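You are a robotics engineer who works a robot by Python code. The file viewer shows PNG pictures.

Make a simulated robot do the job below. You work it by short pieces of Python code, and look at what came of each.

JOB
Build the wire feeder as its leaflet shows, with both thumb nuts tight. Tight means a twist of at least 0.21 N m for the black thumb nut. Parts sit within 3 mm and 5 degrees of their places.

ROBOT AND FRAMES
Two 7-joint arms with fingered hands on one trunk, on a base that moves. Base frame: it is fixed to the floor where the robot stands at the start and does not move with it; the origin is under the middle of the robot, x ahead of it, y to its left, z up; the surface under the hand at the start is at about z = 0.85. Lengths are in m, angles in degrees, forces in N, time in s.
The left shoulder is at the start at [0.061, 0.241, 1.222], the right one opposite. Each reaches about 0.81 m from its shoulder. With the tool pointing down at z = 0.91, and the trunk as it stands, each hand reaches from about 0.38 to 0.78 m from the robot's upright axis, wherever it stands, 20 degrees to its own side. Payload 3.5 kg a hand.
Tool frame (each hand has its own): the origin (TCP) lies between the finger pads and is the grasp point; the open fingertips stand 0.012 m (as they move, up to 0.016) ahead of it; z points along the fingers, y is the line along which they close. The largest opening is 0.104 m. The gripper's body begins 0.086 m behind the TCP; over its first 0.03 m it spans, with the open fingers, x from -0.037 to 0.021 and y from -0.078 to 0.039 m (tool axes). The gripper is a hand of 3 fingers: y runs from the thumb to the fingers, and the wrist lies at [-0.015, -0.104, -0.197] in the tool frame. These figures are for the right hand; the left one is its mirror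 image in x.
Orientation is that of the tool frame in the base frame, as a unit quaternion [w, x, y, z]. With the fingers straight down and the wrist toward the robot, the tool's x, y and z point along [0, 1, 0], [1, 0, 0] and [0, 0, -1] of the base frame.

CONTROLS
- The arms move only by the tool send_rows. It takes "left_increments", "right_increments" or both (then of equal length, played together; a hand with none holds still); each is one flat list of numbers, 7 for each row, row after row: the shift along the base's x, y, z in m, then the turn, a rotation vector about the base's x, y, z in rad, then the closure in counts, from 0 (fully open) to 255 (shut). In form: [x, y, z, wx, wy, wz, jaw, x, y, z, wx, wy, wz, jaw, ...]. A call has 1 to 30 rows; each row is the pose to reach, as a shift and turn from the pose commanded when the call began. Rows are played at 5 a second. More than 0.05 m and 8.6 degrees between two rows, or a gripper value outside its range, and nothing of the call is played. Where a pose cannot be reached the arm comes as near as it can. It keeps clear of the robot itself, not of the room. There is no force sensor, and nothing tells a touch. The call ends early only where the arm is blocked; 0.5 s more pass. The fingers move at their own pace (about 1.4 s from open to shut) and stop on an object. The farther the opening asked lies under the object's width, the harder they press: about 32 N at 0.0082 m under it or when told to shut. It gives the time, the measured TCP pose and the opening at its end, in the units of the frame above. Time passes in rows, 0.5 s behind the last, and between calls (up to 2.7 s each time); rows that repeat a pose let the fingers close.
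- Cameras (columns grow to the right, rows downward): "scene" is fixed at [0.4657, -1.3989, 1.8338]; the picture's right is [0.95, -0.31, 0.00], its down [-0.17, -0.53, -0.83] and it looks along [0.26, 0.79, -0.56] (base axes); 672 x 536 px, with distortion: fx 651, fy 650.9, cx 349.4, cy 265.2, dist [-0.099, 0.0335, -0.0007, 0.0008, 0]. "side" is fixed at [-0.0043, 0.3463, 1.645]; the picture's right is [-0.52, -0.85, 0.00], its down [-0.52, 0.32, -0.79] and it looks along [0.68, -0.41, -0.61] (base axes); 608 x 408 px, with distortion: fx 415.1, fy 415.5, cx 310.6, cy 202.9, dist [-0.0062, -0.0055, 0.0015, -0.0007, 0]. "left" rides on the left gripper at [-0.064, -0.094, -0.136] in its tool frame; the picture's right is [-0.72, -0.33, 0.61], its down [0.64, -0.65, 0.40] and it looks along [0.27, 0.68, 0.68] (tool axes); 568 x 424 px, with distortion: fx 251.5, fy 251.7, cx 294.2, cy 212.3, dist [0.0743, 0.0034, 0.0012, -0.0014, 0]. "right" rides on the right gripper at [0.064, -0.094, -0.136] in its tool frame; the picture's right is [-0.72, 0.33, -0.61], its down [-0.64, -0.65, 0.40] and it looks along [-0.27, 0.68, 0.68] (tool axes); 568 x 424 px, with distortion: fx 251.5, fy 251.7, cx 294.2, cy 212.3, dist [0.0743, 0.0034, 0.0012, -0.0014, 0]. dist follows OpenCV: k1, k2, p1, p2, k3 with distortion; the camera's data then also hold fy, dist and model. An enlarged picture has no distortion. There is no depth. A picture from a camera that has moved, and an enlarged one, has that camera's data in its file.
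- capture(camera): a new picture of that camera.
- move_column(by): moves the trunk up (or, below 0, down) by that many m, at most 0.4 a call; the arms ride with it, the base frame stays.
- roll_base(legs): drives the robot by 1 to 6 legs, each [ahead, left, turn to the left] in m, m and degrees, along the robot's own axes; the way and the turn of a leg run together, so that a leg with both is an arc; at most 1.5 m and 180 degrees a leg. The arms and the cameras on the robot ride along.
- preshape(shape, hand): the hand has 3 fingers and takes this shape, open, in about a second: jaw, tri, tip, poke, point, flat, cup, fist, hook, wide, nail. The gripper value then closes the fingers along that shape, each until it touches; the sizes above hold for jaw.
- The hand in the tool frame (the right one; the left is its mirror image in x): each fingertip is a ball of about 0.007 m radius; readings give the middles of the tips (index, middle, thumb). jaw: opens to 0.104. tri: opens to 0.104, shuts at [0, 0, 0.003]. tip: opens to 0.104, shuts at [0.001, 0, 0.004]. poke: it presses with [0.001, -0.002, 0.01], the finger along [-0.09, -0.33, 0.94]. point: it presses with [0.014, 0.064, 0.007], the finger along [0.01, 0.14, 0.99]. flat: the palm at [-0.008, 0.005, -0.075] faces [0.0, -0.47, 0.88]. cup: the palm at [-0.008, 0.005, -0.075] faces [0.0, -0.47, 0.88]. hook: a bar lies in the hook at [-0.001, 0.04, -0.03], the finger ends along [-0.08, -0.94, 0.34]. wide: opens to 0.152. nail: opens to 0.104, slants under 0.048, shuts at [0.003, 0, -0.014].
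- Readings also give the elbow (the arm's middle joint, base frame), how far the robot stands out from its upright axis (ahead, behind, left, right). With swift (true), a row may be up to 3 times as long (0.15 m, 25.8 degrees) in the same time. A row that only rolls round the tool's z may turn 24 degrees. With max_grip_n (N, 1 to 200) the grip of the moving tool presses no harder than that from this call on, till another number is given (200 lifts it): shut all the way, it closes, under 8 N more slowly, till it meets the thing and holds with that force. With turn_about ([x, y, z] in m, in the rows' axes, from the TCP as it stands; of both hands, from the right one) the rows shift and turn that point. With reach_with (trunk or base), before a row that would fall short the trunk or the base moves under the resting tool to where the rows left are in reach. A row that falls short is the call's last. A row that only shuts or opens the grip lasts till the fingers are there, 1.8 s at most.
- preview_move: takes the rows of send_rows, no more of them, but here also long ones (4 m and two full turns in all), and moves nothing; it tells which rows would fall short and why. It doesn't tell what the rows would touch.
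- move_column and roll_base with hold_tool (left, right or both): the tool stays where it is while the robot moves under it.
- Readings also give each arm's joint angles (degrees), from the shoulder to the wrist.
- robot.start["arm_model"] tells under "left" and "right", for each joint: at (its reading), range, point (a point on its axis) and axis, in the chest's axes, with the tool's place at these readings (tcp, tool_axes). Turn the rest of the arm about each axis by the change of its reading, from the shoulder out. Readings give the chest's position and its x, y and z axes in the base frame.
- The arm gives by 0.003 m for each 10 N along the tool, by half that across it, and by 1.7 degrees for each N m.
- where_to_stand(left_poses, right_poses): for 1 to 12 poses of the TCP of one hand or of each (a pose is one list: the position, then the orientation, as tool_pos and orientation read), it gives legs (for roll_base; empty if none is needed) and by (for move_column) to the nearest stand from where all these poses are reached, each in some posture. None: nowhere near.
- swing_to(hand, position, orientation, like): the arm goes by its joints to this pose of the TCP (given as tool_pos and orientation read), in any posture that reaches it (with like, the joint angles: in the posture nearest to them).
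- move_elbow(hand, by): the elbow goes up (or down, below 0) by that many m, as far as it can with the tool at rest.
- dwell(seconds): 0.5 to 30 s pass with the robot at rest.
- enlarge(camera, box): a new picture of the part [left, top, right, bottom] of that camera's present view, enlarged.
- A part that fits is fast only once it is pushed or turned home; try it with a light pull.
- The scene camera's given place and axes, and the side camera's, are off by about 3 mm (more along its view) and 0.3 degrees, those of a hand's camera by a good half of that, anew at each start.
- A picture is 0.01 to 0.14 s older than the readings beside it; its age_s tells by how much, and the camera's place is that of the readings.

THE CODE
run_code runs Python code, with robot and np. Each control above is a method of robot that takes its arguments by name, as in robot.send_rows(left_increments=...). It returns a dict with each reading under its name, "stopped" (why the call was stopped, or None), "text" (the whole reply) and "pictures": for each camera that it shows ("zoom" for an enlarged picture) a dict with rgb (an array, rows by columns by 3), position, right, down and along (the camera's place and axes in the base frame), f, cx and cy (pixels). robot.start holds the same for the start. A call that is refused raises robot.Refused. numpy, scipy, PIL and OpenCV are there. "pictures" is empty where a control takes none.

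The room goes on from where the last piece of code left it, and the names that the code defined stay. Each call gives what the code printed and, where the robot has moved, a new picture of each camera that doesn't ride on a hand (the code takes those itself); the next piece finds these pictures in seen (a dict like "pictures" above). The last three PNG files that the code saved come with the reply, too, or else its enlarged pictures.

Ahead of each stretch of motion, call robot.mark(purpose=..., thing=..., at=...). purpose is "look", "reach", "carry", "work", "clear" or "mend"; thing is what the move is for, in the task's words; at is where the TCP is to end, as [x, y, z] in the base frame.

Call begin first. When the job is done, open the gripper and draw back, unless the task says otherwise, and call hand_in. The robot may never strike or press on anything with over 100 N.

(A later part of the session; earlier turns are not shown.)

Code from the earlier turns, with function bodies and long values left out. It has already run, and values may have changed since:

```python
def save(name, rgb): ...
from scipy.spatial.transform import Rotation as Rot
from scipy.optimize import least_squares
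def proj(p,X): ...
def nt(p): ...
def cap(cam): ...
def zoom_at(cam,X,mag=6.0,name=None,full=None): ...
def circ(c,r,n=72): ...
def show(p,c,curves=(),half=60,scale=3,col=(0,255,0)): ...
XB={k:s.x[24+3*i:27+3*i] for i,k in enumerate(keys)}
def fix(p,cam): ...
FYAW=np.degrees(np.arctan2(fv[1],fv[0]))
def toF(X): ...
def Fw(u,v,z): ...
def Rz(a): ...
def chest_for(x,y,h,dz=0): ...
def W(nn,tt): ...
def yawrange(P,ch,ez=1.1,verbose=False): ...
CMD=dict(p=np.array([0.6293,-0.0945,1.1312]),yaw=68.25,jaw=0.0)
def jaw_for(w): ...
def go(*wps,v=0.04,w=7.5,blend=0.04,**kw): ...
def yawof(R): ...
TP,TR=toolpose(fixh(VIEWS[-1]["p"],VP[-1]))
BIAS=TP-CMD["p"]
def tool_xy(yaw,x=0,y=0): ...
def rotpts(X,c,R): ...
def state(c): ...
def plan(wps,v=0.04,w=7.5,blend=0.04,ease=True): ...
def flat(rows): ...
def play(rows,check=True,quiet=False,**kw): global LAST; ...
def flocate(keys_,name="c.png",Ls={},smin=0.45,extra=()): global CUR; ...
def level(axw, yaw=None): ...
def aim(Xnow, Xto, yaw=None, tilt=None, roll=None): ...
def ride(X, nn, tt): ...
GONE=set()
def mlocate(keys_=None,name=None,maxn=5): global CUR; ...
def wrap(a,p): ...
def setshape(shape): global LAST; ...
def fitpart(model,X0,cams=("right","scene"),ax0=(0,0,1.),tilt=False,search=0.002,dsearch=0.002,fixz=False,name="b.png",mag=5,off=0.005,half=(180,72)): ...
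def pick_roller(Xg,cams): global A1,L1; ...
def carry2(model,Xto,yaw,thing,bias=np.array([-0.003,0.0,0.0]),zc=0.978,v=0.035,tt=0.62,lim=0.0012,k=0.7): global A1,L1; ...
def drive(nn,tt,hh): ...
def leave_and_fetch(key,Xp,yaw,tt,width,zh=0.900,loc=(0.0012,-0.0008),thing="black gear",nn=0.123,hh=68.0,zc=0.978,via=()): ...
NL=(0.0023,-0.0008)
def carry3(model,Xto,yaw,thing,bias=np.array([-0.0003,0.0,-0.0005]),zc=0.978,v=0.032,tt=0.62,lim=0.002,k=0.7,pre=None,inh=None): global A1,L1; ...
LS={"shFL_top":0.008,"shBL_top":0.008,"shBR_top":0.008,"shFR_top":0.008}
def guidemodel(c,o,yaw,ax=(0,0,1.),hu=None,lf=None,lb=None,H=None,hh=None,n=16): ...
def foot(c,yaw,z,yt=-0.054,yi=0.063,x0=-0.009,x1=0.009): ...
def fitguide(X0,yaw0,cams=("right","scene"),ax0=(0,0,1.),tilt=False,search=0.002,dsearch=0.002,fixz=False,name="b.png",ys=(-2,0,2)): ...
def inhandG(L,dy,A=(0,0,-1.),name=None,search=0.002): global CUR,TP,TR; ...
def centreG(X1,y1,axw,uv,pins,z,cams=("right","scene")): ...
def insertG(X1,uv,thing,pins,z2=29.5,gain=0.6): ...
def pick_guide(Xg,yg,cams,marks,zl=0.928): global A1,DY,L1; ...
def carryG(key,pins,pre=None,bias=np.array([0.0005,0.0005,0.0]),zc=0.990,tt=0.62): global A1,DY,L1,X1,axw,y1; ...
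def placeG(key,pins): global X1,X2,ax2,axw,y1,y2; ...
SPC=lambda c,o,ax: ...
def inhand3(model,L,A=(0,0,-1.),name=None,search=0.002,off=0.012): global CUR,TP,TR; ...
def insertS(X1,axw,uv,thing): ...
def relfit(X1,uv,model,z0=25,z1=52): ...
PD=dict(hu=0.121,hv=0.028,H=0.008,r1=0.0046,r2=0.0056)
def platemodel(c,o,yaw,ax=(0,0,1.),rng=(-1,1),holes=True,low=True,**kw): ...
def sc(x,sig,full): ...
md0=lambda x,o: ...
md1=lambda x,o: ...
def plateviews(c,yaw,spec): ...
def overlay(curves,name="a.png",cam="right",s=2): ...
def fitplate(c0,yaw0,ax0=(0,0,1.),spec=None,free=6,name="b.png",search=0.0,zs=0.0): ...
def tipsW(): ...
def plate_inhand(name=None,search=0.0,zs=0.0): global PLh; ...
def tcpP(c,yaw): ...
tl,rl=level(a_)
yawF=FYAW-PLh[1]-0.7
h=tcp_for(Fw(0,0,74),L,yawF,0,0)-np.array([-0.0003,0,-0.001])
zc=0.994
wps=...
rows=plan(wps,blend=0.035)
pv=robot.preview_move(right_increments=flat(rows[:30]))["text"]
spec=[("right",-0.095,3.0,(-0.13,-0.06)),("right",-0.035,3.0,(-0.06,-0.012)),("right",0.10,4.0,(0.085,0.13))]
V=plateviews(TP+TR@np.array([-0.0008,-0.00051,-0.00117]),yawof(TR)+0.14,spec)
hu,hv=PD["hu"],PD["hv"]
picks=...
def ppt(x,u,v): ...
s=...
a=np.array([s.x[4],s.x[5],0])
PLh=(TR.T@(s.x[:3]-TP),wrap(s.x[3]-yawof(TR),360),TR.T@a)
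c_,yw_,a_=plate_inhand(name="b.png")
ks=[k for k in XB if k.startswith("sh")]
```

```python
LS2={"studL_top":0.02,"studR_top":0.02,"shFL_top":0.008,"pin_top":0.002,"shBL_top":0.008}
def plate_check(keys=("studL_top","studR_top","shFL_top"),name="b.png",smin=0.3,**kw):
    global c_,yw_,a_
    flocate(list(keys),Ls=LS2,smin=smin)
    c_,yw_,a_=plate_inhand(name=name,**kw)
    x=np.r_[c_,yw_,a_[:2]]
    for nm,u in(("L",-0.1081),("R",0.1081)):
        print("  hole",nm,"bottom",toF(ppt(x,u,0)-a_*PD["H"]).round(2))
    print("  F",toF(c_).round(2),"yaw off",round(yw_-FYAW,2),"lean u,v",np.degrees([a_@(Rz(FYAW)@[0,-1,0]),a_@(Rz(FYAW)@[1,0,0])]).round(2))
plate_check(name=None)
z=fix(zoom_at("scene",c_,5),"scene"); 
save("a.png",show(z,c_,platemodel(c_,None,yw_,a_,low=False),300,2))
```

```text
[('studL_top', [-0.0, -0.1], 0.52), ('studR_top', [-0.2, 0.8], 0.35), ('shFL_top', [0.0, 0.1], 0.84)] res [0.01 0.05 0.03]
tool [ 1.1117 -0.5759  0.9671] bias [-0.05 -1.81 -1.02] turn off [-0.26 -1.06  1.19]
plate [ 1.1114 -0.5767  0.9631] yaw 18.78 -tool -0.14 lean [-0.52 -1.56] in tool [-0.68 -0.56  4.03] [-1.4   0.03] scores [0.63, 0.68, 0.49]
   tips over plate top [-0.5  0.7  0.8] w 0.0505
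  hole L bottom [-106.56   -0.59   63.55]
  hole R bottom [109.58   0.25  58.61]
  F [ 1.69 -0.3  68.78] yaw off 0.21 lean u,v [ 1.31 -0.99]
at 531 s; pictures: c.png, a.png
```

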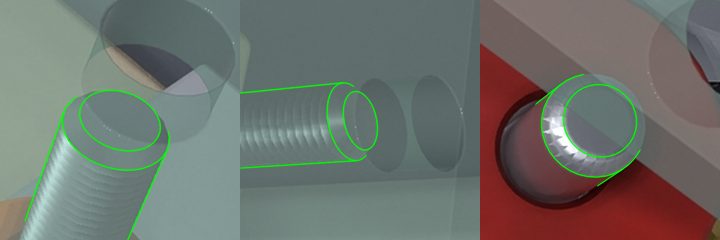

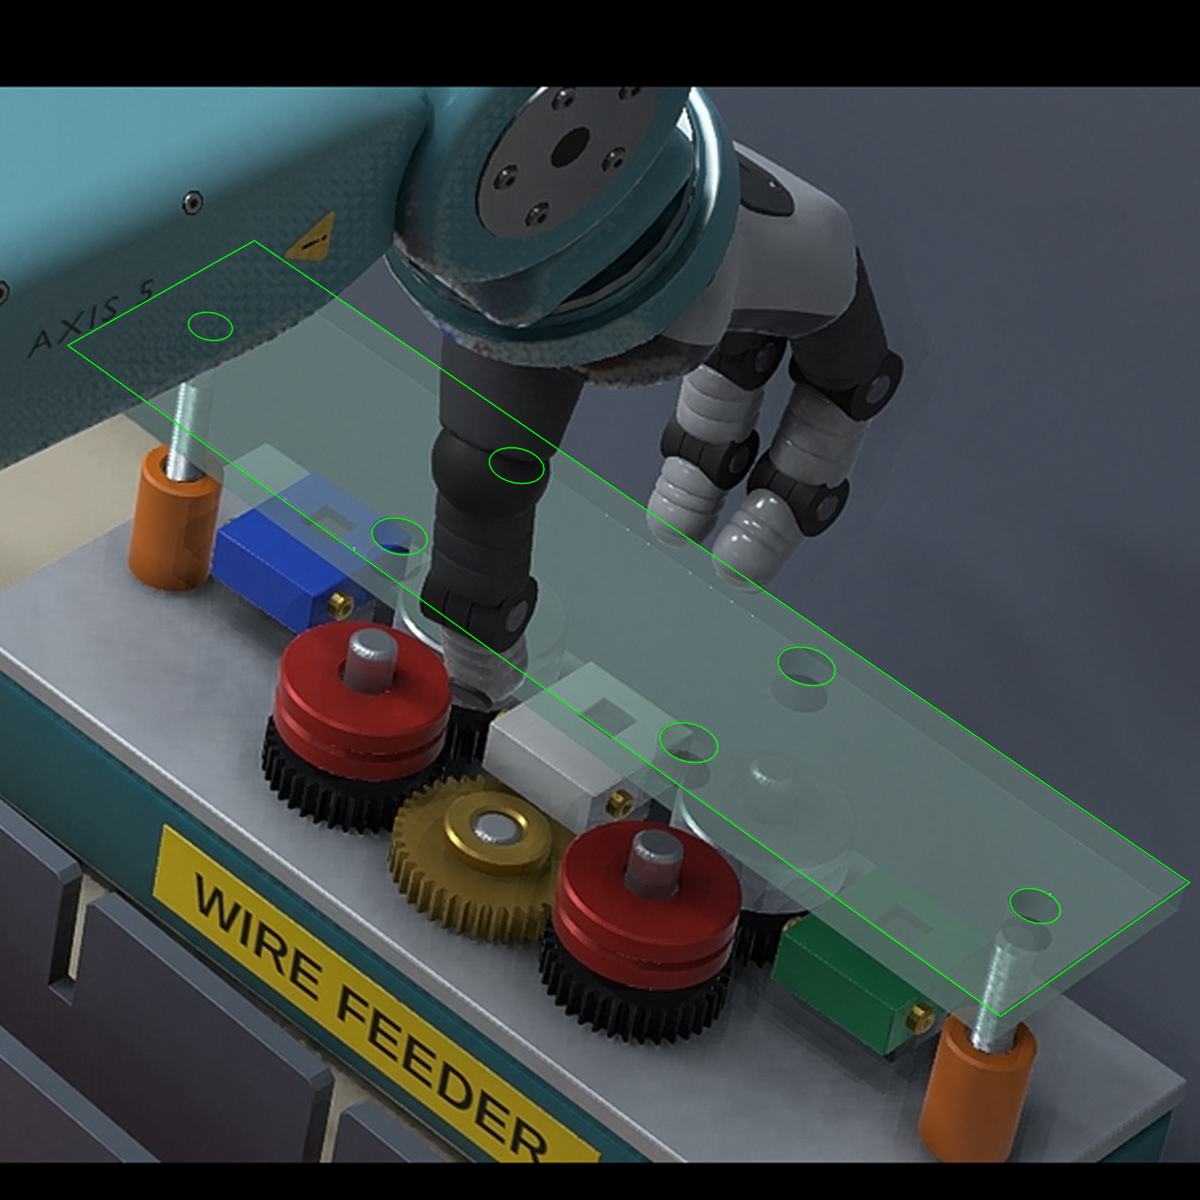

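```python
tl,rl=level(a_); print(tl,rl)
d1=aim(c_,Fw(0,0,66.9),yaw=CMD["yaw"]-0.2,tilt=tl,roll=rl); print(d1,CMD)
pm=d1["p"].copy(); pm[2]=CMD["p"][2]
play([state(dict(CMD,**dict(d1,p=pm))),state(dict(CMD,**d1))])
plate_check(name=None)
```

```text
0.8669347573375563 -0.8397192858813163
{'yaw': 17.521869826009276, 'tilt': np.float64(0.8669347573375563), 'roll': np.float64(-0.8397192858813163), 'p': array([ 1.1115, -0.5723,  0.9662])} {'p': array([ 1.1117, -0.5741,  0.9681]), 'yaw': 17.721869826009275, 'jaw': 255.0, 'tilt': -0.10380916636981387, 'roll': 0.48707850663660013}
t 531.2 rows 2 cmd [ 1.1115 -0.5723  0.9662] 17.5 read-cmd [-0.1 -2.9  1.1] 1.12 w 0.0505 elbow [0.74, -0.6521, 1.1554] q [126.1, 116.4, -104.5, 59.2, 76.1, -57.4, -7.2] 
    tips [[0.005, 0.031, 0.0044], [-0.011, 0.0327, 0.0036], [-0.0009, -0.0356, 0.0032]]
[('studL_top', [-0.8, 1.1], 0.56), ('studR_top', [-0.9, 0.8], 0.35), ('shFL_top', [-0.9, 0.8], 0.73)] res [0.08 0.02 0.06]
tool [ 1.1109 -0.5746  0.9665] bias [-0.55 -2.33  0.24] turn off [-0.13 -0.39  1.15]
plate [ 1.1106 -0.5755  0.9624] yaw 18.5 -tool -0.17 lean [ 0.57 -0.14] in tool [-0.64 -0.6   4.05] [-1.4  -0.05] scores [0.6, 0.73, 0.49]
   tips over plate top [-0.5  0.7  0.9] w 0.0505
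  hole L bottom [-107.86   -0.67   61.03]
  hole R bottom [108.34  -0.92  59.86]
  F [ 0.28 -0.73 68.14] yaw off -0.06 lean u,v [0.31 0.49]
at 531 s; pictures: scene, side, c.png
```

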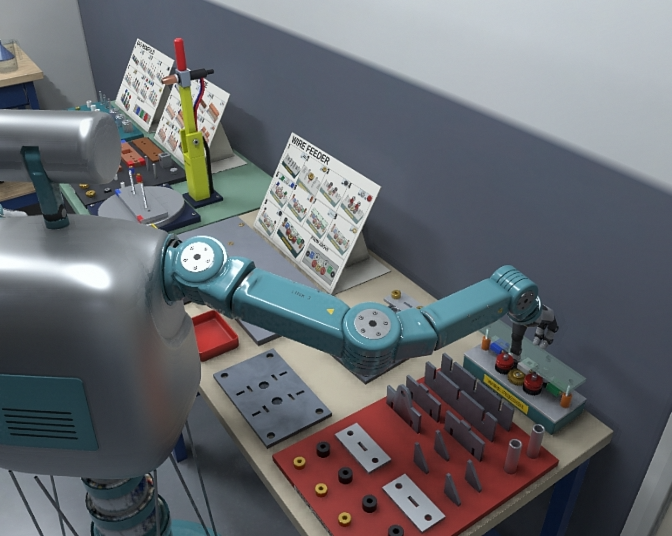

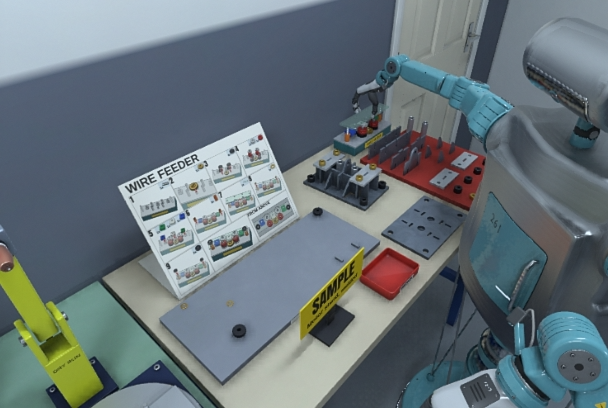

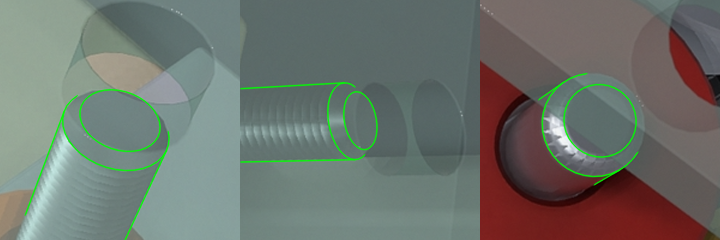

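```python
tl,rl=level(a_); tl=(tl+CMD["tilt"])/2; rl=(rl+CMD["roll"])/2
d1=aim(c_,Fw(0,0,65.5),tilt=tl,roll=rl); d2=aim(c_,Fw(0,0,50.5),tilt=tl,roll=rl)
go(dict(d1,v=0.002),dict(d2,v=0.003),blend=0.0)
LS2.update(studL_top=0.008,studR_top=0.008)
plate_check(search=0.001,zs=0.003)
```

```text
t 533.1 rows 8 cmd [ 1.1121 -0.5718  0.9486] 17.5 read-cmd [-0.7 -1.3  0.9] 1.12 w 0.0504 elbow [0.7374, -0.6511, 1.1514] q [127.4, 116.9, -108.4, 58.9, 76.7, -54.2, -7.2] 
    tips [[0.005, 0.031, 0.0044], [-0.011, 0.0327, 0.0036], [-0.0009, -0.0356, 0.0032]]
[('studL_top', [1.7, 1.9], 0.75), ('studR_top', [1.9, -0.5], 0.6), ('shFL_top', [2.2, 0.9], 0.43)] res [0.11 0.11 0.61]
tool [ 1.1111 -0.5741  0.9487] bias [-1.  -2.3  0.1] turn off [-0.24 -0.55  1.15]
plate [ 1.1108 -0.575   0.9444] yaw 18.46 -tool -0.21 lean [-0.19 -0.11] in tool [-0.61 -0.57  4.3 ] [-1.43 -0.38] scores [0.55, 0.73, 0.45]
   tips over plate top [-0.5  0.7  1.3] w 0.0504
  hole L bottom [-108.29   -0.15   42.49]
  hole R bottom [107.91  -0.54  42.32]
  F [-0.19 -0.37 50.1 ] yaw off -0.1 lean u,v [ 0.04 -0.21]
at 533 s; pictures: scene, side, c.png, b.png
```

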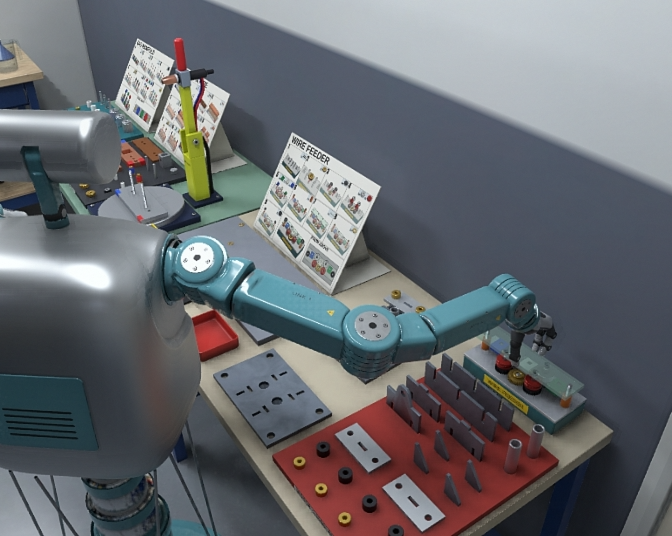

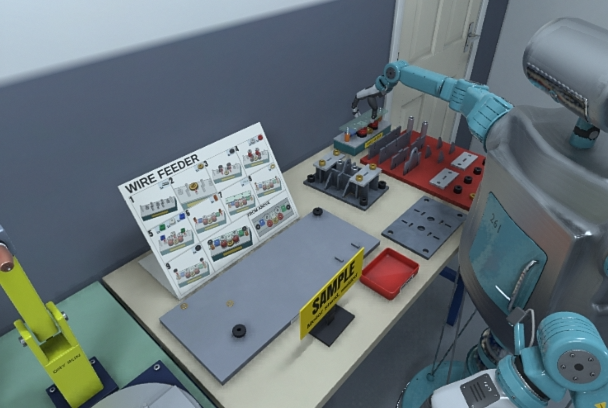

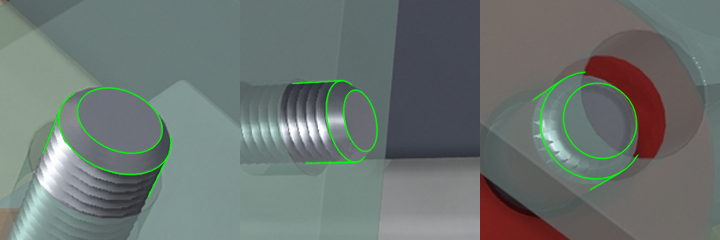

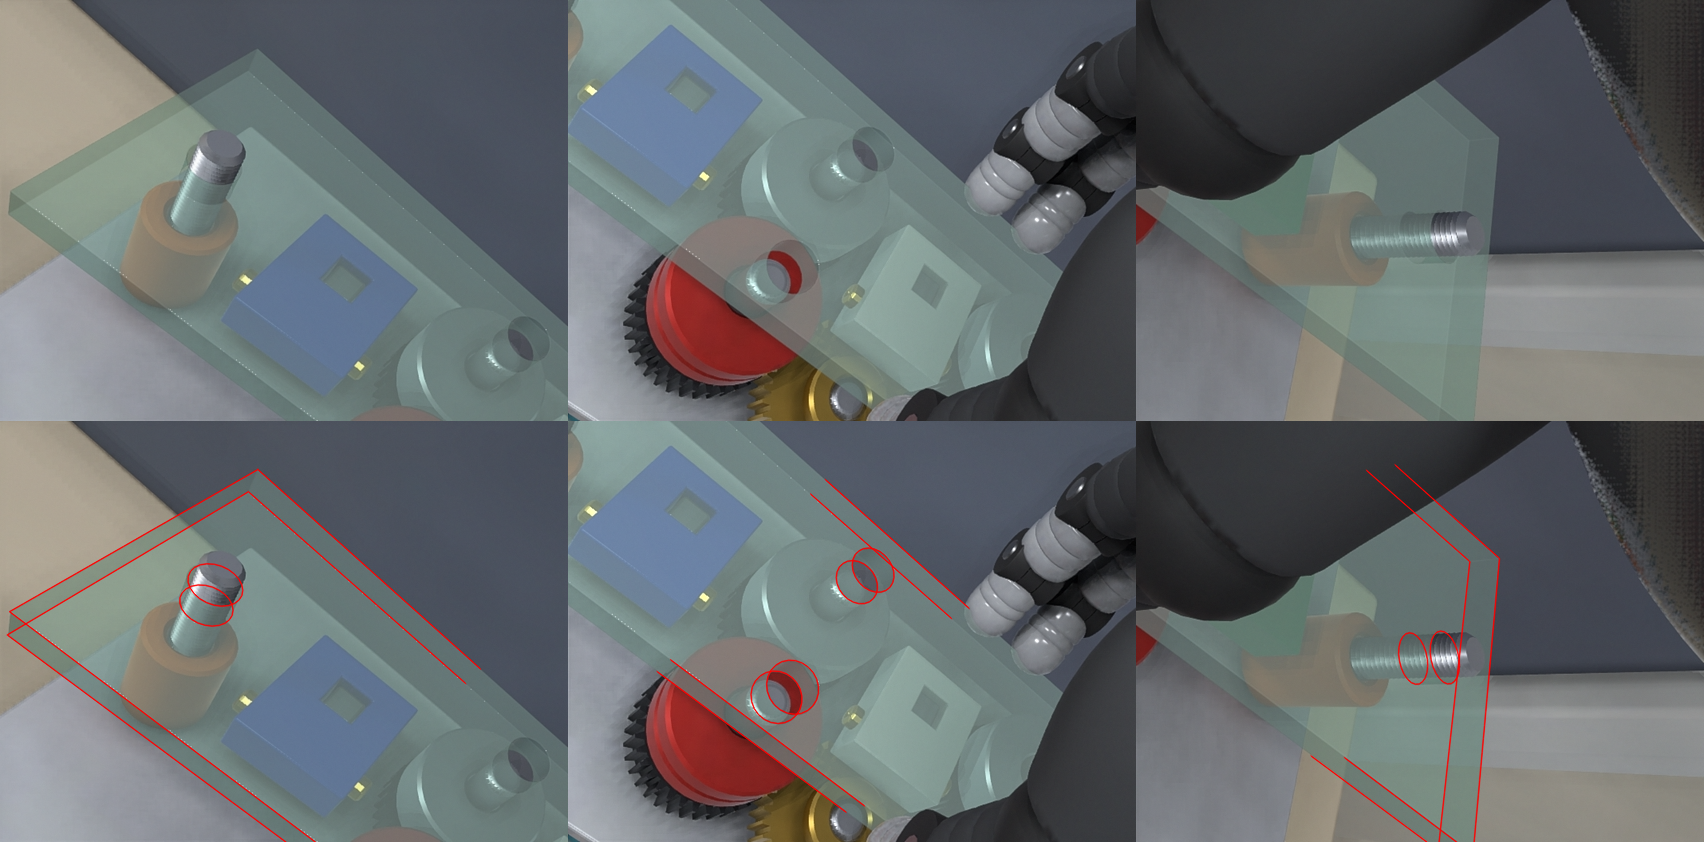

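```python
d2=aim(c_,Fw(0,0,36.6))
go(dict(d2,v=0.003))
plate_check(keys=("studL_top","studR_top","shFL_top","shBL_top"),search=0.001,zs=0.002)
```

```text
t 534.5 rows 6 cmd [ 1.1125 -0.5719  0.9351] 17.5 read-cmd [-1.7 -1.6  0.8] 1.12 w 0.0504 elbow [0.7395, -0.6488, 1.1433] q [128.7, 116.9, -111.4, 57.8, 77.5, -52.2, -7.7] 
    tips [[0.005, 0.031, 0.0044], [-0.011, 0.0327, 0.0036], [-0.0009, -0.0356, 0.0032]]
[('studL_top', [-0.2, 0.5], 0.71), ('studR_top', [-0.8, 0.8], 0.64), ('shFL_top', [-0.4, 0.4], 0.59), ('shBL_top', [-0.6, 1.0], 0.39)] res [0.12 0.05 0.16 0.5 ]
tool [ 1.1118 -0.5741  0.9358] bias [-0.72 -2.21  0.71] turn off [-0.24 -0.64  1.1 ]
plate [ 1.1115 -0.5751  0.9319] yaw 18.53 -tool -0.09 lean [ 0.05 -0.06] in tool [-0.82 -0.61  3.87] [-1.49 -0.06] scores [0.57, 0.59, 0.41]
   tips over plate top [-0.7  0.5  0.7] w 0.0504
  hole L bottom [-107.91    0.32   30.09]
  hole R bottom [108.29   0.18  29.81]
  F [ 0.2   0.25 37.65] yaw off -0.04 lean u,v [0.07 0.03]
at 535 s; pictures: scene, side, c.png, b.png
```

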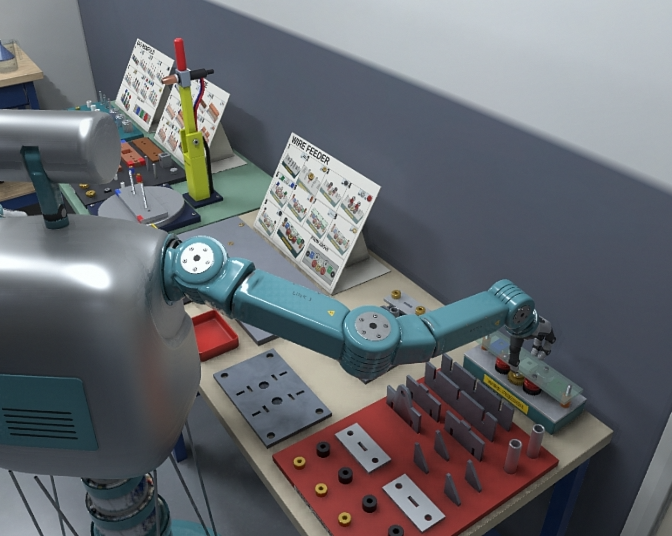

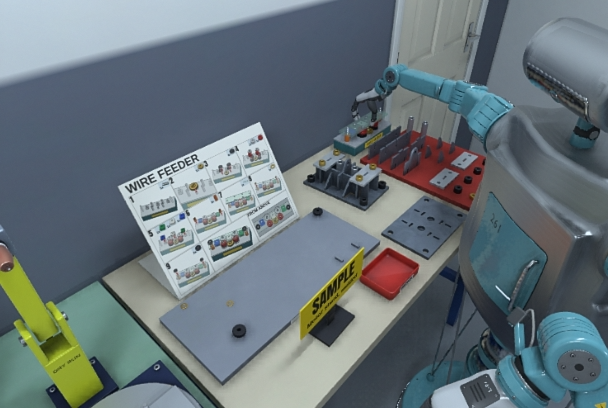

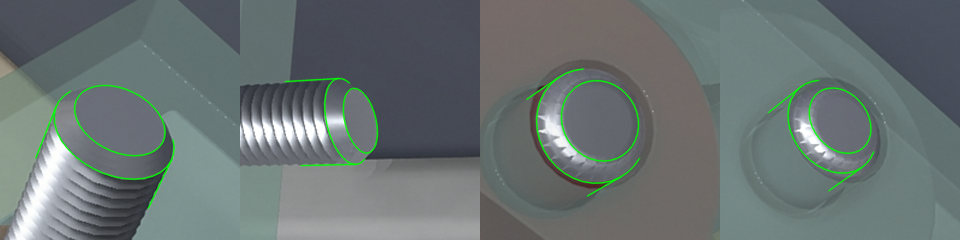

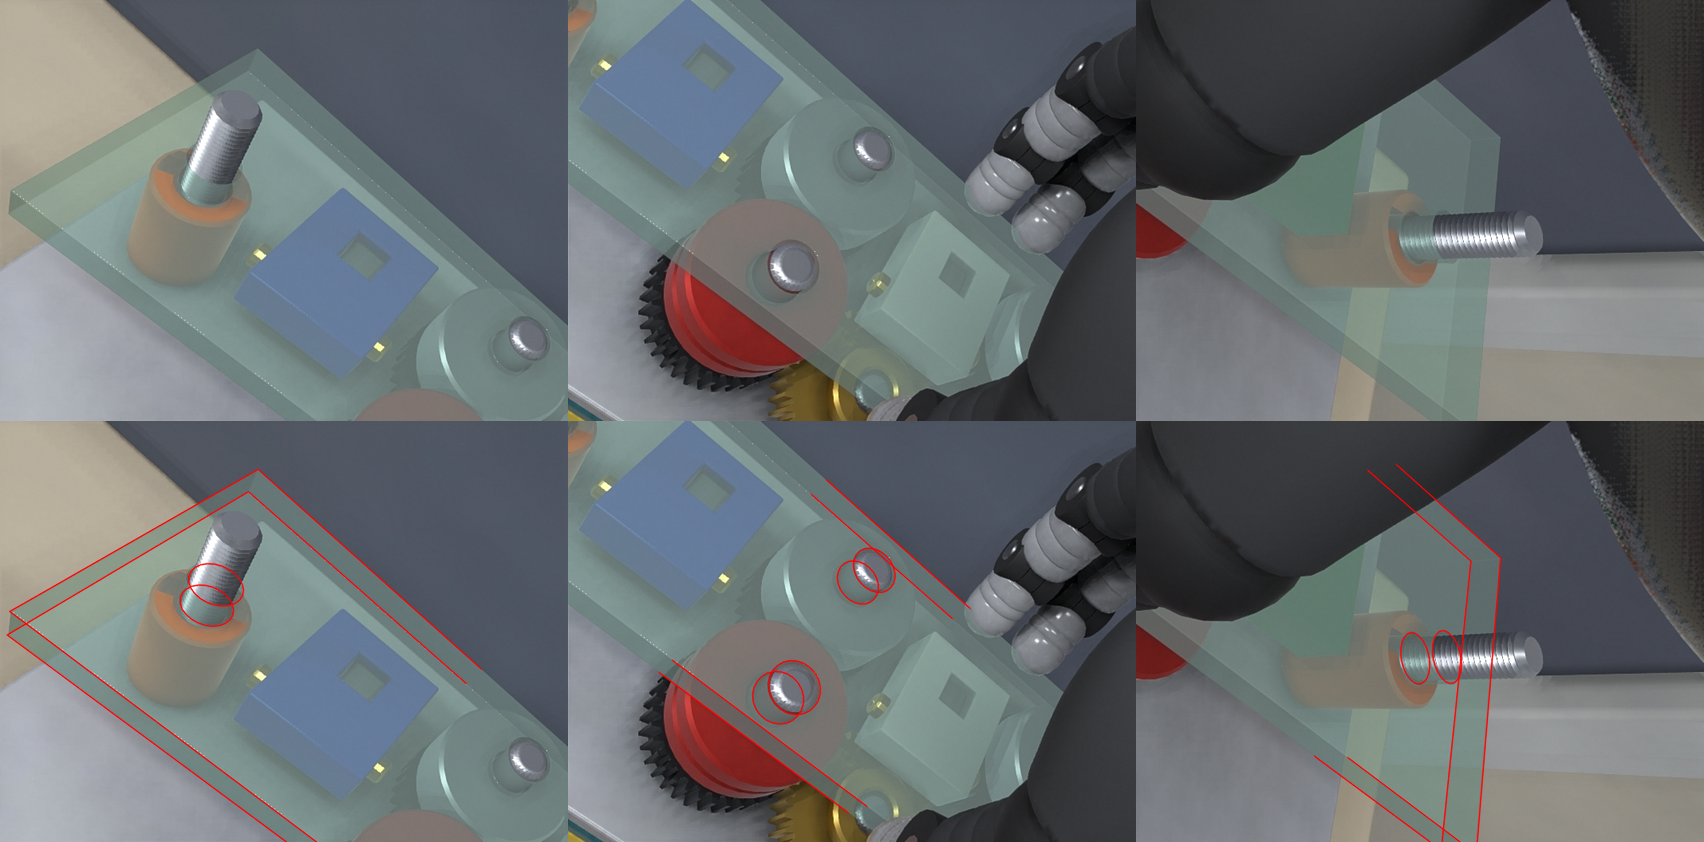

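```python
GONE.add("plate") if isinstance(GONE,set) else GONE.append("plate")
print({k:nt(XB[k][:2]) for k in("wash1","wash2","nut1","nut2")},{k:XB[k] for k in("wash1","wash2","nut1","nut2")})
for tt in (0.30,0.33,0.36,0.39,0.42):
    ch=chest_for(*W(0.123,tt),68.5)
    print(tt,"w1",yawrange(np.r_[XB["wash1"][:2],0.858],ch),"\n     w2",yawrange(np.r_[XB["wash2"][:2],0.858],ch),"\n     n2",yawrange(np.r_[XB["nut2"][:2],0.86],ch),"\n     L",yawrange(Fw(-108,0,45),ch))
```

```text
{'wash1': array([0.651, 0.012]), 'wash2': array([ 0.724, -0.064]), 'nut1': array([0.714, 0.399]), 'nut2': array([ 0.572, -0.027])} {'wash1': array([0.6256, 0.1792, 0.8678]), 'wash2': array([0.6736, 0.2735, 0.8678]), 'nut1': array([ 0.7999, -0.1717,  0.8816]), 'nut2': array([0.5387, 0.193 , 0.8816])}
0.3 w1 (69, [-61, 179], array([ 62,  47, -74,  99,  34, -61,  59])) 
     w2 (68, [-2, 118], array([ 68,  31, -70,  65,  44, -52,  40])) 
     n2 (80, [-50, 200], array([ 66,  40, -82, 101,  34, -62,  60])) 
     L (-17, [-57, 3], array([ -9,  60,  76,  47,  21, -66,  10]))
0.33 w1 (71, [-39, 161], array([ 65,  42, -76,  92,  37, -59,  56])) 
     w2 (70, [20, 100], array([ 69,  24, -68,  54,  45, -51,  33])) 
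     n2 (81, [-29, 181], array([ 68,  35, -82,  94,  36, -60,  56])) 
     L (-15, [-65, 25], array([-21,  59,  70,  56,  33, -67,  20]))
0.36 w1 (73, [-27, 153], array([ 67,  37, -76,  85,  39, -57,  52])) 
     w2 (72, [42, 92], array([ 69,  14, -57,  39,  42, -49,  21])) 
     n2 (83, [-17, 163], array([ 69,  30, -81,  86,  38, -58,  52])) 
     L (-12, [-72, 38], array([-27,  58,  67,  63,  37, -67,  26]))
0.39 w1 (75, [-5, 145], array([ 68,  31, -76,  77,  41, -55,  47])) 
     w2 None 
     n2 (84, [4, 154], array([ 70,  24, -81,  78,  41, -56,  47])) 
     L (-10, [-80, 40], array([-29,  57,  65,  69,  39, -68,  30]))
0.42 w1 (76, [6, 126], array([ 70,  25, -75,  67,  43, -53,  41])) 
     w2 None 
     n2 (85, [15, 135], array([ 71,  18, -79,  68,  43, -53,  41])) 
     L (-7, [-87, 53], array([-30,  57,  62,  74,  40, -69,  33]))
at 535 s; pictures: none, as the robot has not moved
```

```python
pp=CMD["p"].copy(); j=jaw_for(0.066)
robot.mark(purpose="clear",thing="clear plate",at=[float(pp[0]),float(pp[1]),float(pp[2]+0.03)])
play([state(dict(CMD,jaw=j))]*2+[state(dict(CMD,jaw=j,p=pp+[0,0,dz])) for dz in (0.004,0.014,0.028)])
PLh=(TR.T@(c_-TP)+[0,0,0.028],PLh[1],PLh[2])
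plate_check(keys=("studL_top","studR_top","shFL_top"),search=0.002,zs=0.002,name=None)
yawW=71
h=np.r_[XB["wash1"][:2],0]-tool_xy(yawW,*NL); h[2]=0.93
r0=ride(h,0.123,0.34); print(nt(r0[:2])); p0=CMD["p"].copy()
wps=(dict(p=[p0[0]-0.005,p0[1]+0.005,0.992],v=0.02),dict(p=np.r_[W(0.79,0.55),0.992],yaw=35,tilt=0.3,roll=0.0,v=0.045),dict(p=np.r_[W(0.70,0.36),0.992],yaw=55,v=0.045),dict(p=r0,yaw=yawW,tilt=0.7,v=0.04))
rows=plan(wps,blend=0.035); print(len(rows))
print(robot.preview_move(right_increments=flat(rows[:30]))["text"])
save("a.png",cap("right")["rgb"])
```

```text
t 536.8 rows 5 cmd [ 1.1125 -0.5719  0.9631] 17.5 read-cmd [ 0.2 -1.4 -1.3] 1.12 w 0.0666 elbow [0.7401, -0.649, 1.1532] q [128.7, 116.6, -106.1, 58.9, 74.6, -56.9, -7.4] 
    tips [[0.006, 0.0407, 0.0039], [-0.0114, 0.04, 0.0041], [0.0007, -0.0409, 0.0025]]
[('studL_top', [0.0, 1.5], 0.8), ('studR_top', [0.1, 0.9], 0.67), ('shFL_top', [-0.0, 1.2], 0.63)] res [0.08 0.02 0.06]
tool [ 1.1129 -0.5733  0.9624] bias [ 0.41 -1.48 -0.67] turn off [-0.25 -0.64  1.12]
plate [ 1.1113 -0.5749  0.9317] yaw 18.38 -tool -0.26 lean [0.13 0.13] in tool [-0.17 -1.93 30.69] [-1.35  0.08] scores [0.63, 0.64, 0.41]
   tips over plate top [26.7 26.9 28.1] w 0.0666
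  hole L bottom [-108.19    0.52   29.59]
  hole R bottom [108.01  -0.16  29.9 ]
  F [-0.1   0.2  37.44] yaw off -0.18 lean u,v [-0.08  0.17]
[0.658 0.166]
20
every row is in reach
right fingertips at the last pose, as now bent (base frame): [[0.684, 0.073, 0.926], [0.7, 0.068, 0.926], [0.665, -0.006, 0.927]]
at 537 s; pictures: scene, side, c.png, a.png
```

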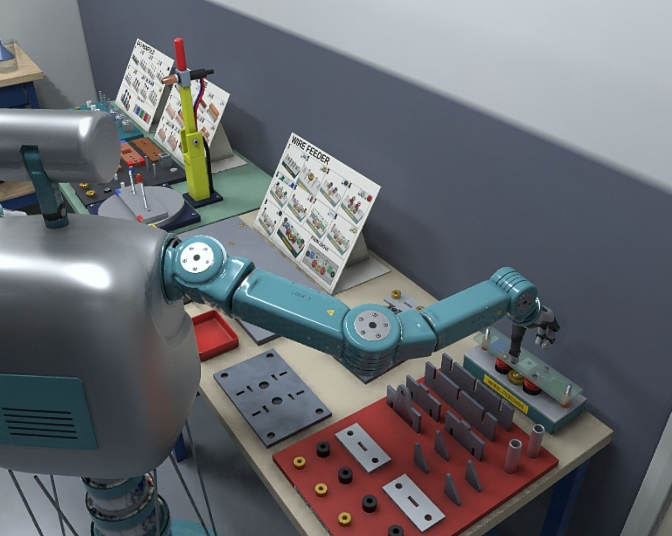

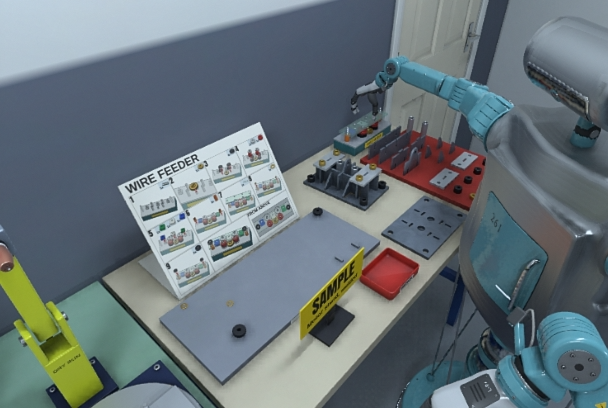

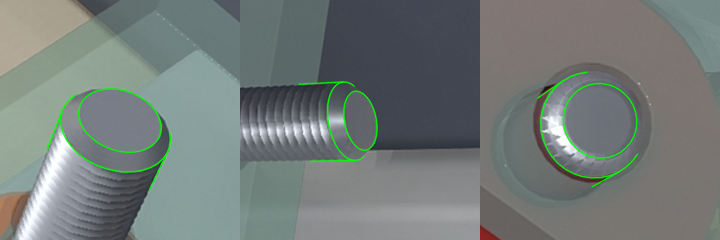

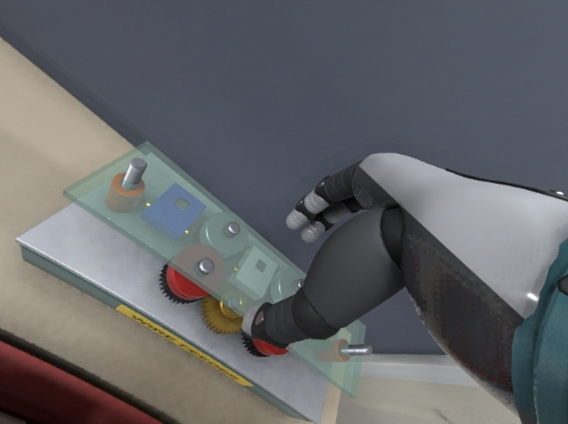

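```python
robot.mark(purpose="reach",thing="brass washer",at=[float(h[0]),float(h[1]),0.858])
play(rows)
drive(0.123,0.34,68.5)
setshape("nail")
mlocate(["wash1","wash2","nut2"])
save("a.png",cap("right")["rgb"])
```

```text
t 541.3 rows 20 cmd [0.6778 0.0347 0.93  ] 71.0 read-cmd [-1.  -3.2  1.2] 1.05 w 0.0666 elbow [0.7661, -0.302, 1.2404] q [105.8, 41.3, -119.7, 96.3, 56.3, -47.0, 70.9] 
    tips [[0.006, 0.0407, 0.0039], [-0.0114, 0.04, 0.0041], [0.0007, -0.0409, 0.0025]]
t 543.0 base [ 0.2128 -0.2918 69.    ] [0.118 0.341] stopped None None cmd [0.6209 0.1785 0.93  ] read-cmd [ 6.1 -2.1  2.8] 0.75 w 0.0666 elbow [0.7167, -0.1592, 1.242]
543.9 nail 0.092 None [[-0.0004, 0.0596, 0.002], [-0.0095, -0.0034, -0.0421], [0.0, -0.0592, 0.0017]]
[('nut2', [1.2, -0.8], 0.71)] res [0.04]
tool [0.6263 0.1772 0.933 ] bias [-0.7   0.77  0.24] turn off [ 0.28 -0.49  0.9 ]
at 544 s; pictures: scene, side, a.png
```

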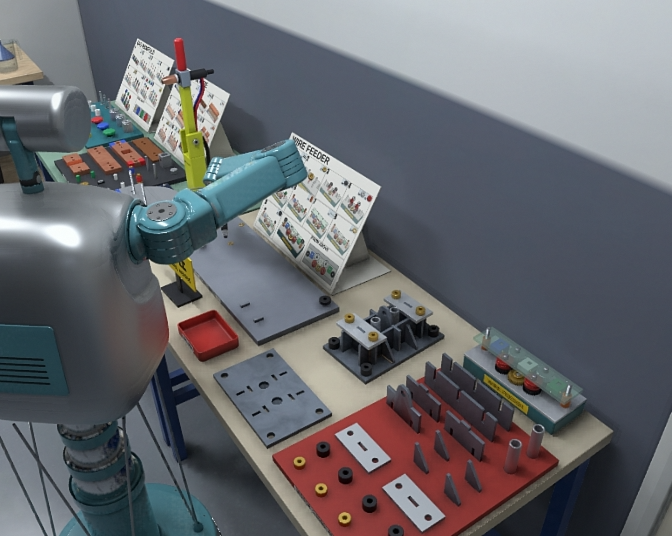

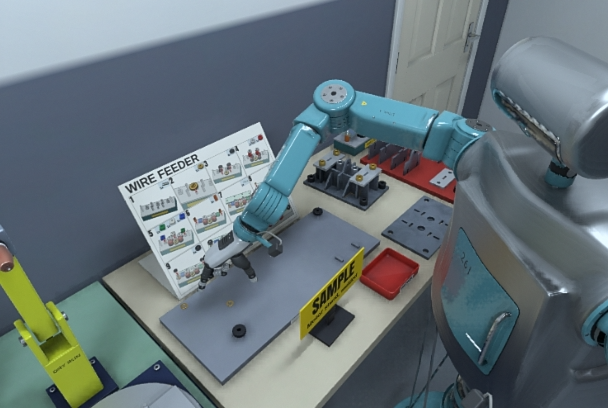

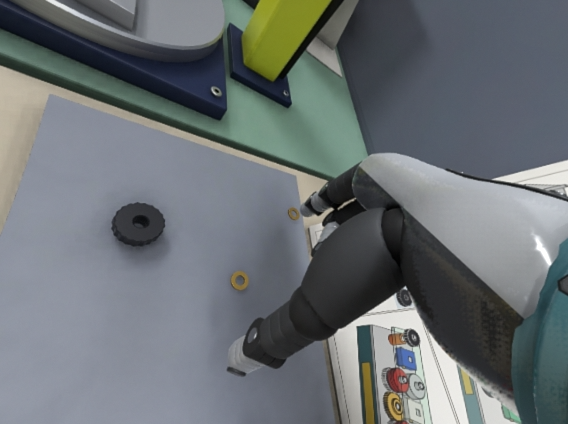

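```python
T=np.r_[XB["wash1"][:2],0]-tool_xy(CMD["yaw"],*NL); T[2]=0.871
c=T-BIAS; j=jaw_for(0.026)
go(dict(p=[c[0],c[1],0.892],jaw=j,v=0.012),dict(p=c,v=0.009),blend=0.004)
def washmodel(c,o,ax=(0,0,1.),R=0.008,r=0.0042,H=0.0016):
    ax=np.array(ax,float)/np.linalg.norm(ax); rv=np.cross([0,0,1.],ax); Rm=Rot.from_rotvec(rv/max(np.linalg.norm(rv),1e-9)*np.arccos(ax[2])).as_matrix()
    c=np.array(c,float); az=np.degrees(np.arctan2(o[1]-c[1],o[0]-c[0])); th=np.radians(az+np.linspace(-75,75,24))
    low=c+np.c_[R*np.cos(th),R*np.sin(th),np.full(24,-H)]
    return [rotpts(x,c,Rm) for x in (circ(c,R,48),circ(c,r,30),low)]
mlocate(["nut2","wash2"])
Xw,_=fitpart(washmodel,XB["wash1"],cams=("right","side"),off=0.0,mag=6,search=0.003,dsearch=0.001,half=(150,60))
print("tips over mat",((tipsW()[:,2]-0.8662)*1000).round(1))
```

```text
t 548.6 rows 8 cmd [0.6287 0.1785 0.8708] 71.3 read-cmd [ 0.1  0.5 -0.3] 0.75 w 0.0261 elbow [0.7079, -0.1482, 1.2059] q [96.7, 39.2, -119.1, 90.8, 48.1, -42.8, 74.9] 
    tips [[0.0016, 0.0183, -0.0137], [-0.0089, -0.004, -0.0477], [0.0019, -0.0207, -0.0159]]
[('nut2', [0.6, -1.3], 0.66)] res [0.03]
tool [0.6289 0.1784 0.8712] bias [ 0.17 -0.09  0.4 ] turn off [ 0.32 -0.58  0.83]
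part [0.6265 0.1795 0.8674] F [-869.5  -219.24  -26.9 ] lean [0. 0.] score [0.79, 0.9] in tool [2.58 0.31 3.75]
tips over mat [18.6 52.8 20.9]
at 549 s; pictures: scene, side, b.png
```

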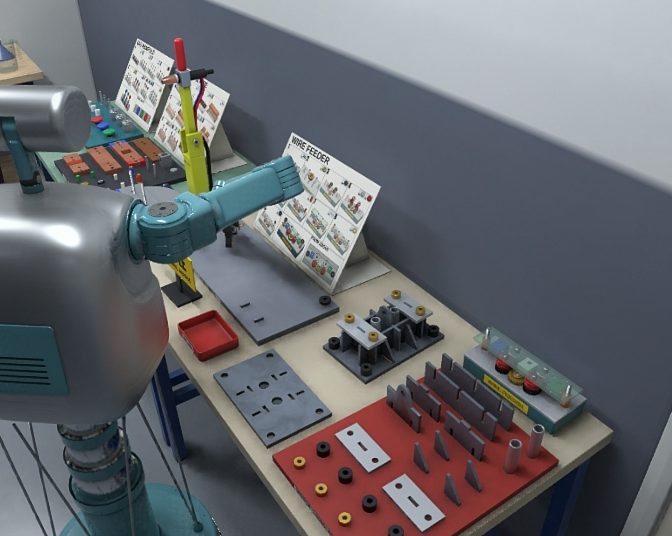

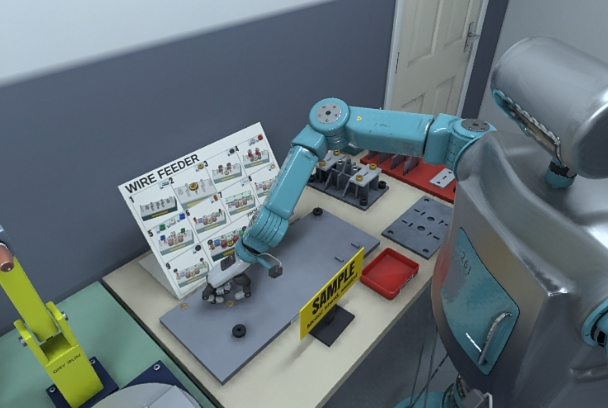

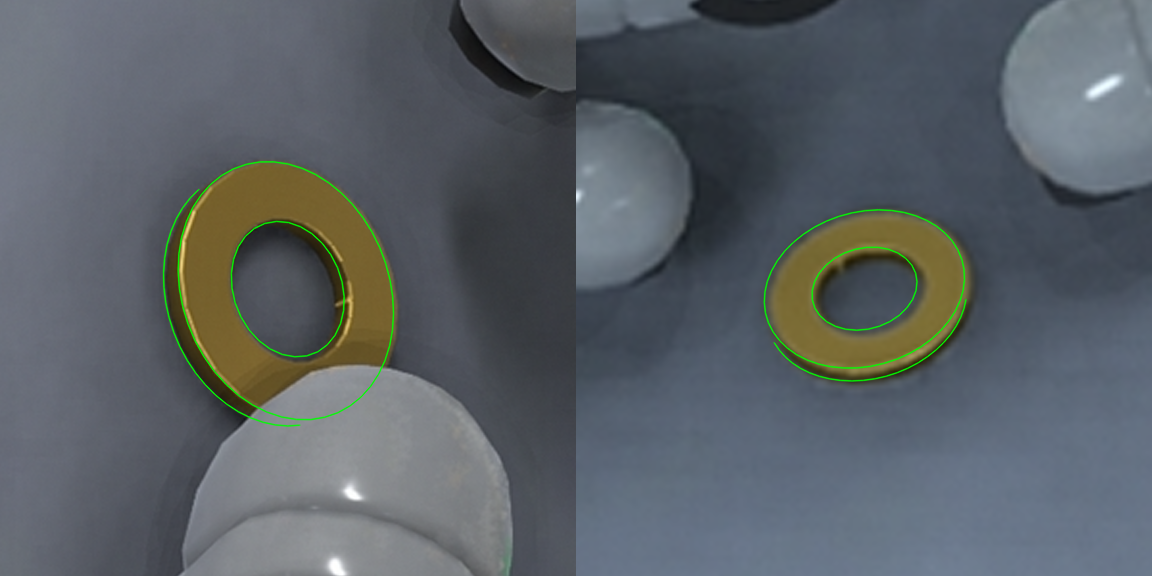

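```python
l=TR.T@(Xw-TP); dp=tool_xy(CMD["yaw"],l[0]-0.002,l[1]+0.0008); dp[2]=0.8577-TP[2]
p0=CMD["p"].copy()
play([state(dict(CMD,p=p0+dp*[1,1,0.4],tilt=0.3)),state(dict(CMD,p=p0+dp*[1,1,0.8],tilt=0.3)),state(dict(CMD,p=p0+dp,tilt=0.3))],check=False)
mlocate(["nut2","wash2"])
Xw,_=fitpart(washmodel,Xw,cams=("right","side"),off=0.0,mag=6,search=0.002,dsearch=0.001,half=(200,110))
print("tips over mat",((tipsW()[:,2]-0.8662)*1000).round(1))
```

```text
t 549.5 rows 3 cmd [0.6285 0.1797 0.8573] 71.3 read-cmd [-0.1  0.7  2.2] 0.76 w 0.027 elbow [0.7076, -0.1452, 1.1972] q [95.2, 38.2, -119.8, 89.6, 45.5, -41.7, 77.3] 
    tips [[0.003, 0.0201, -0.0137], [-0.0091, -0.0034, -0.0472], [0.0024, -0.0207, -0.0147]]
[('nut2', [-0.2, -1.6], 0.64)] res [0.04]
tool [0.6274 0.1804 0.8587] bias [-1.13  0.7   1.45] turn off [ 0.4  -0.58  0.81]
part [0.6257 0.1793 0.8679] F [-869.64 -220.11  -26.38] lean [0. 0.] score [0.89, 1.07] in tool [ 1.22 -1.54 -9.2 ]
tips over mat [ 6.3 39.8  7.1]
at 549 s; pictures: scene, side, b.png
```

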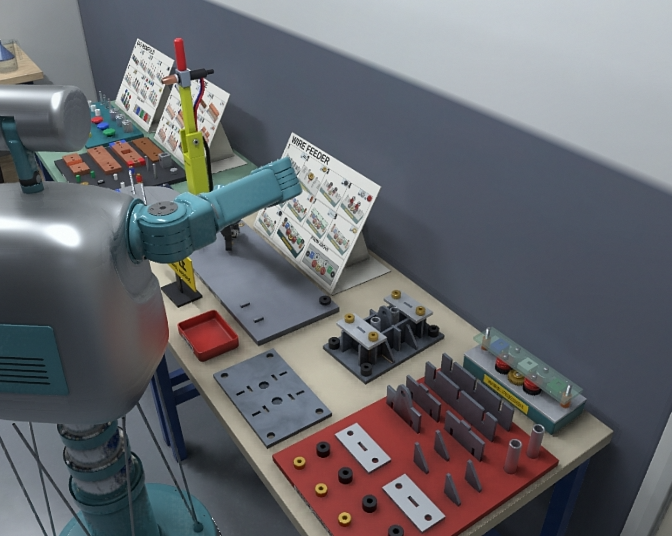

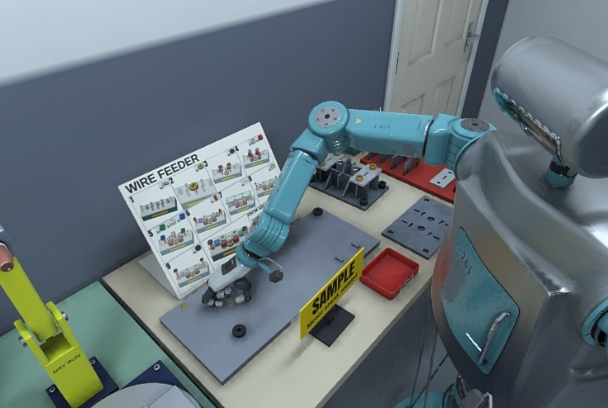

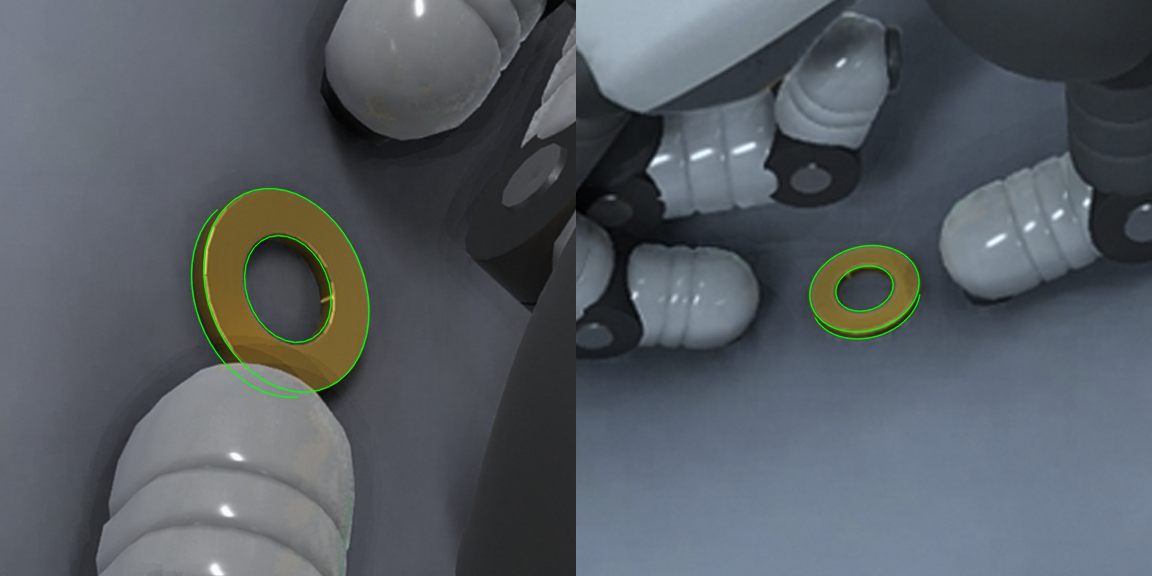

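```python
p0=CMD["p"].copy(); dp=tool_xy(CMD["yaw"],-0.0012,-0.0005)
play([state(dict(CMD,p=p0+dp,jaw=255))]+[state(dict(CMD,p=p0+dp,jaw=255))]*7,check=False,max_grip_n=5)
mlocate(["nut2","wash2"])
Xw,axw=fitpart(washmodel,Xw,cams=("right","side"),off=0.0,mag=6,search=0.003,dsearch=0.001,half=(200,110),tilt=True)
print("tips over mat",((tipsW()[:,2]-0.8662)*1000).round(1))
```

```text
t 551.4 rows 8 cmd [0.6295 0.1789 0.8573] 71.3 read-cmd [1.6 1.  1.7] 0.76 w 0.0092 elbow [0.7089, -0.1483, 1.1964] q [95.2, 38.5, -119.8, 89.6, 45.5, -41.6, 77.1] 
    tips [[0.0034, 0.0115, -0.0133], [-0.0086, -0.0037, -0.054], [0.0029, -0.0147, -0.0149]]
[('nut2', [0.7, -0.5], 0.65)] res [0.03]
tool [0.6293 0.1793 0.86  ] bias [-0.22  0.46  2.67] turn off [ 0.49 -0.66  0.87]
part [0.6258 0.1797 0.8675] F [-869.99 -219.89  -26.78] lean [-1.49 -0.52] score [0.73, 0.59] in tool [ 3.39 -0.65 -7.59]
tips over mat [ 7.1 47.8  8.5]
at 551 s; pictures: scene, side, b.png
```

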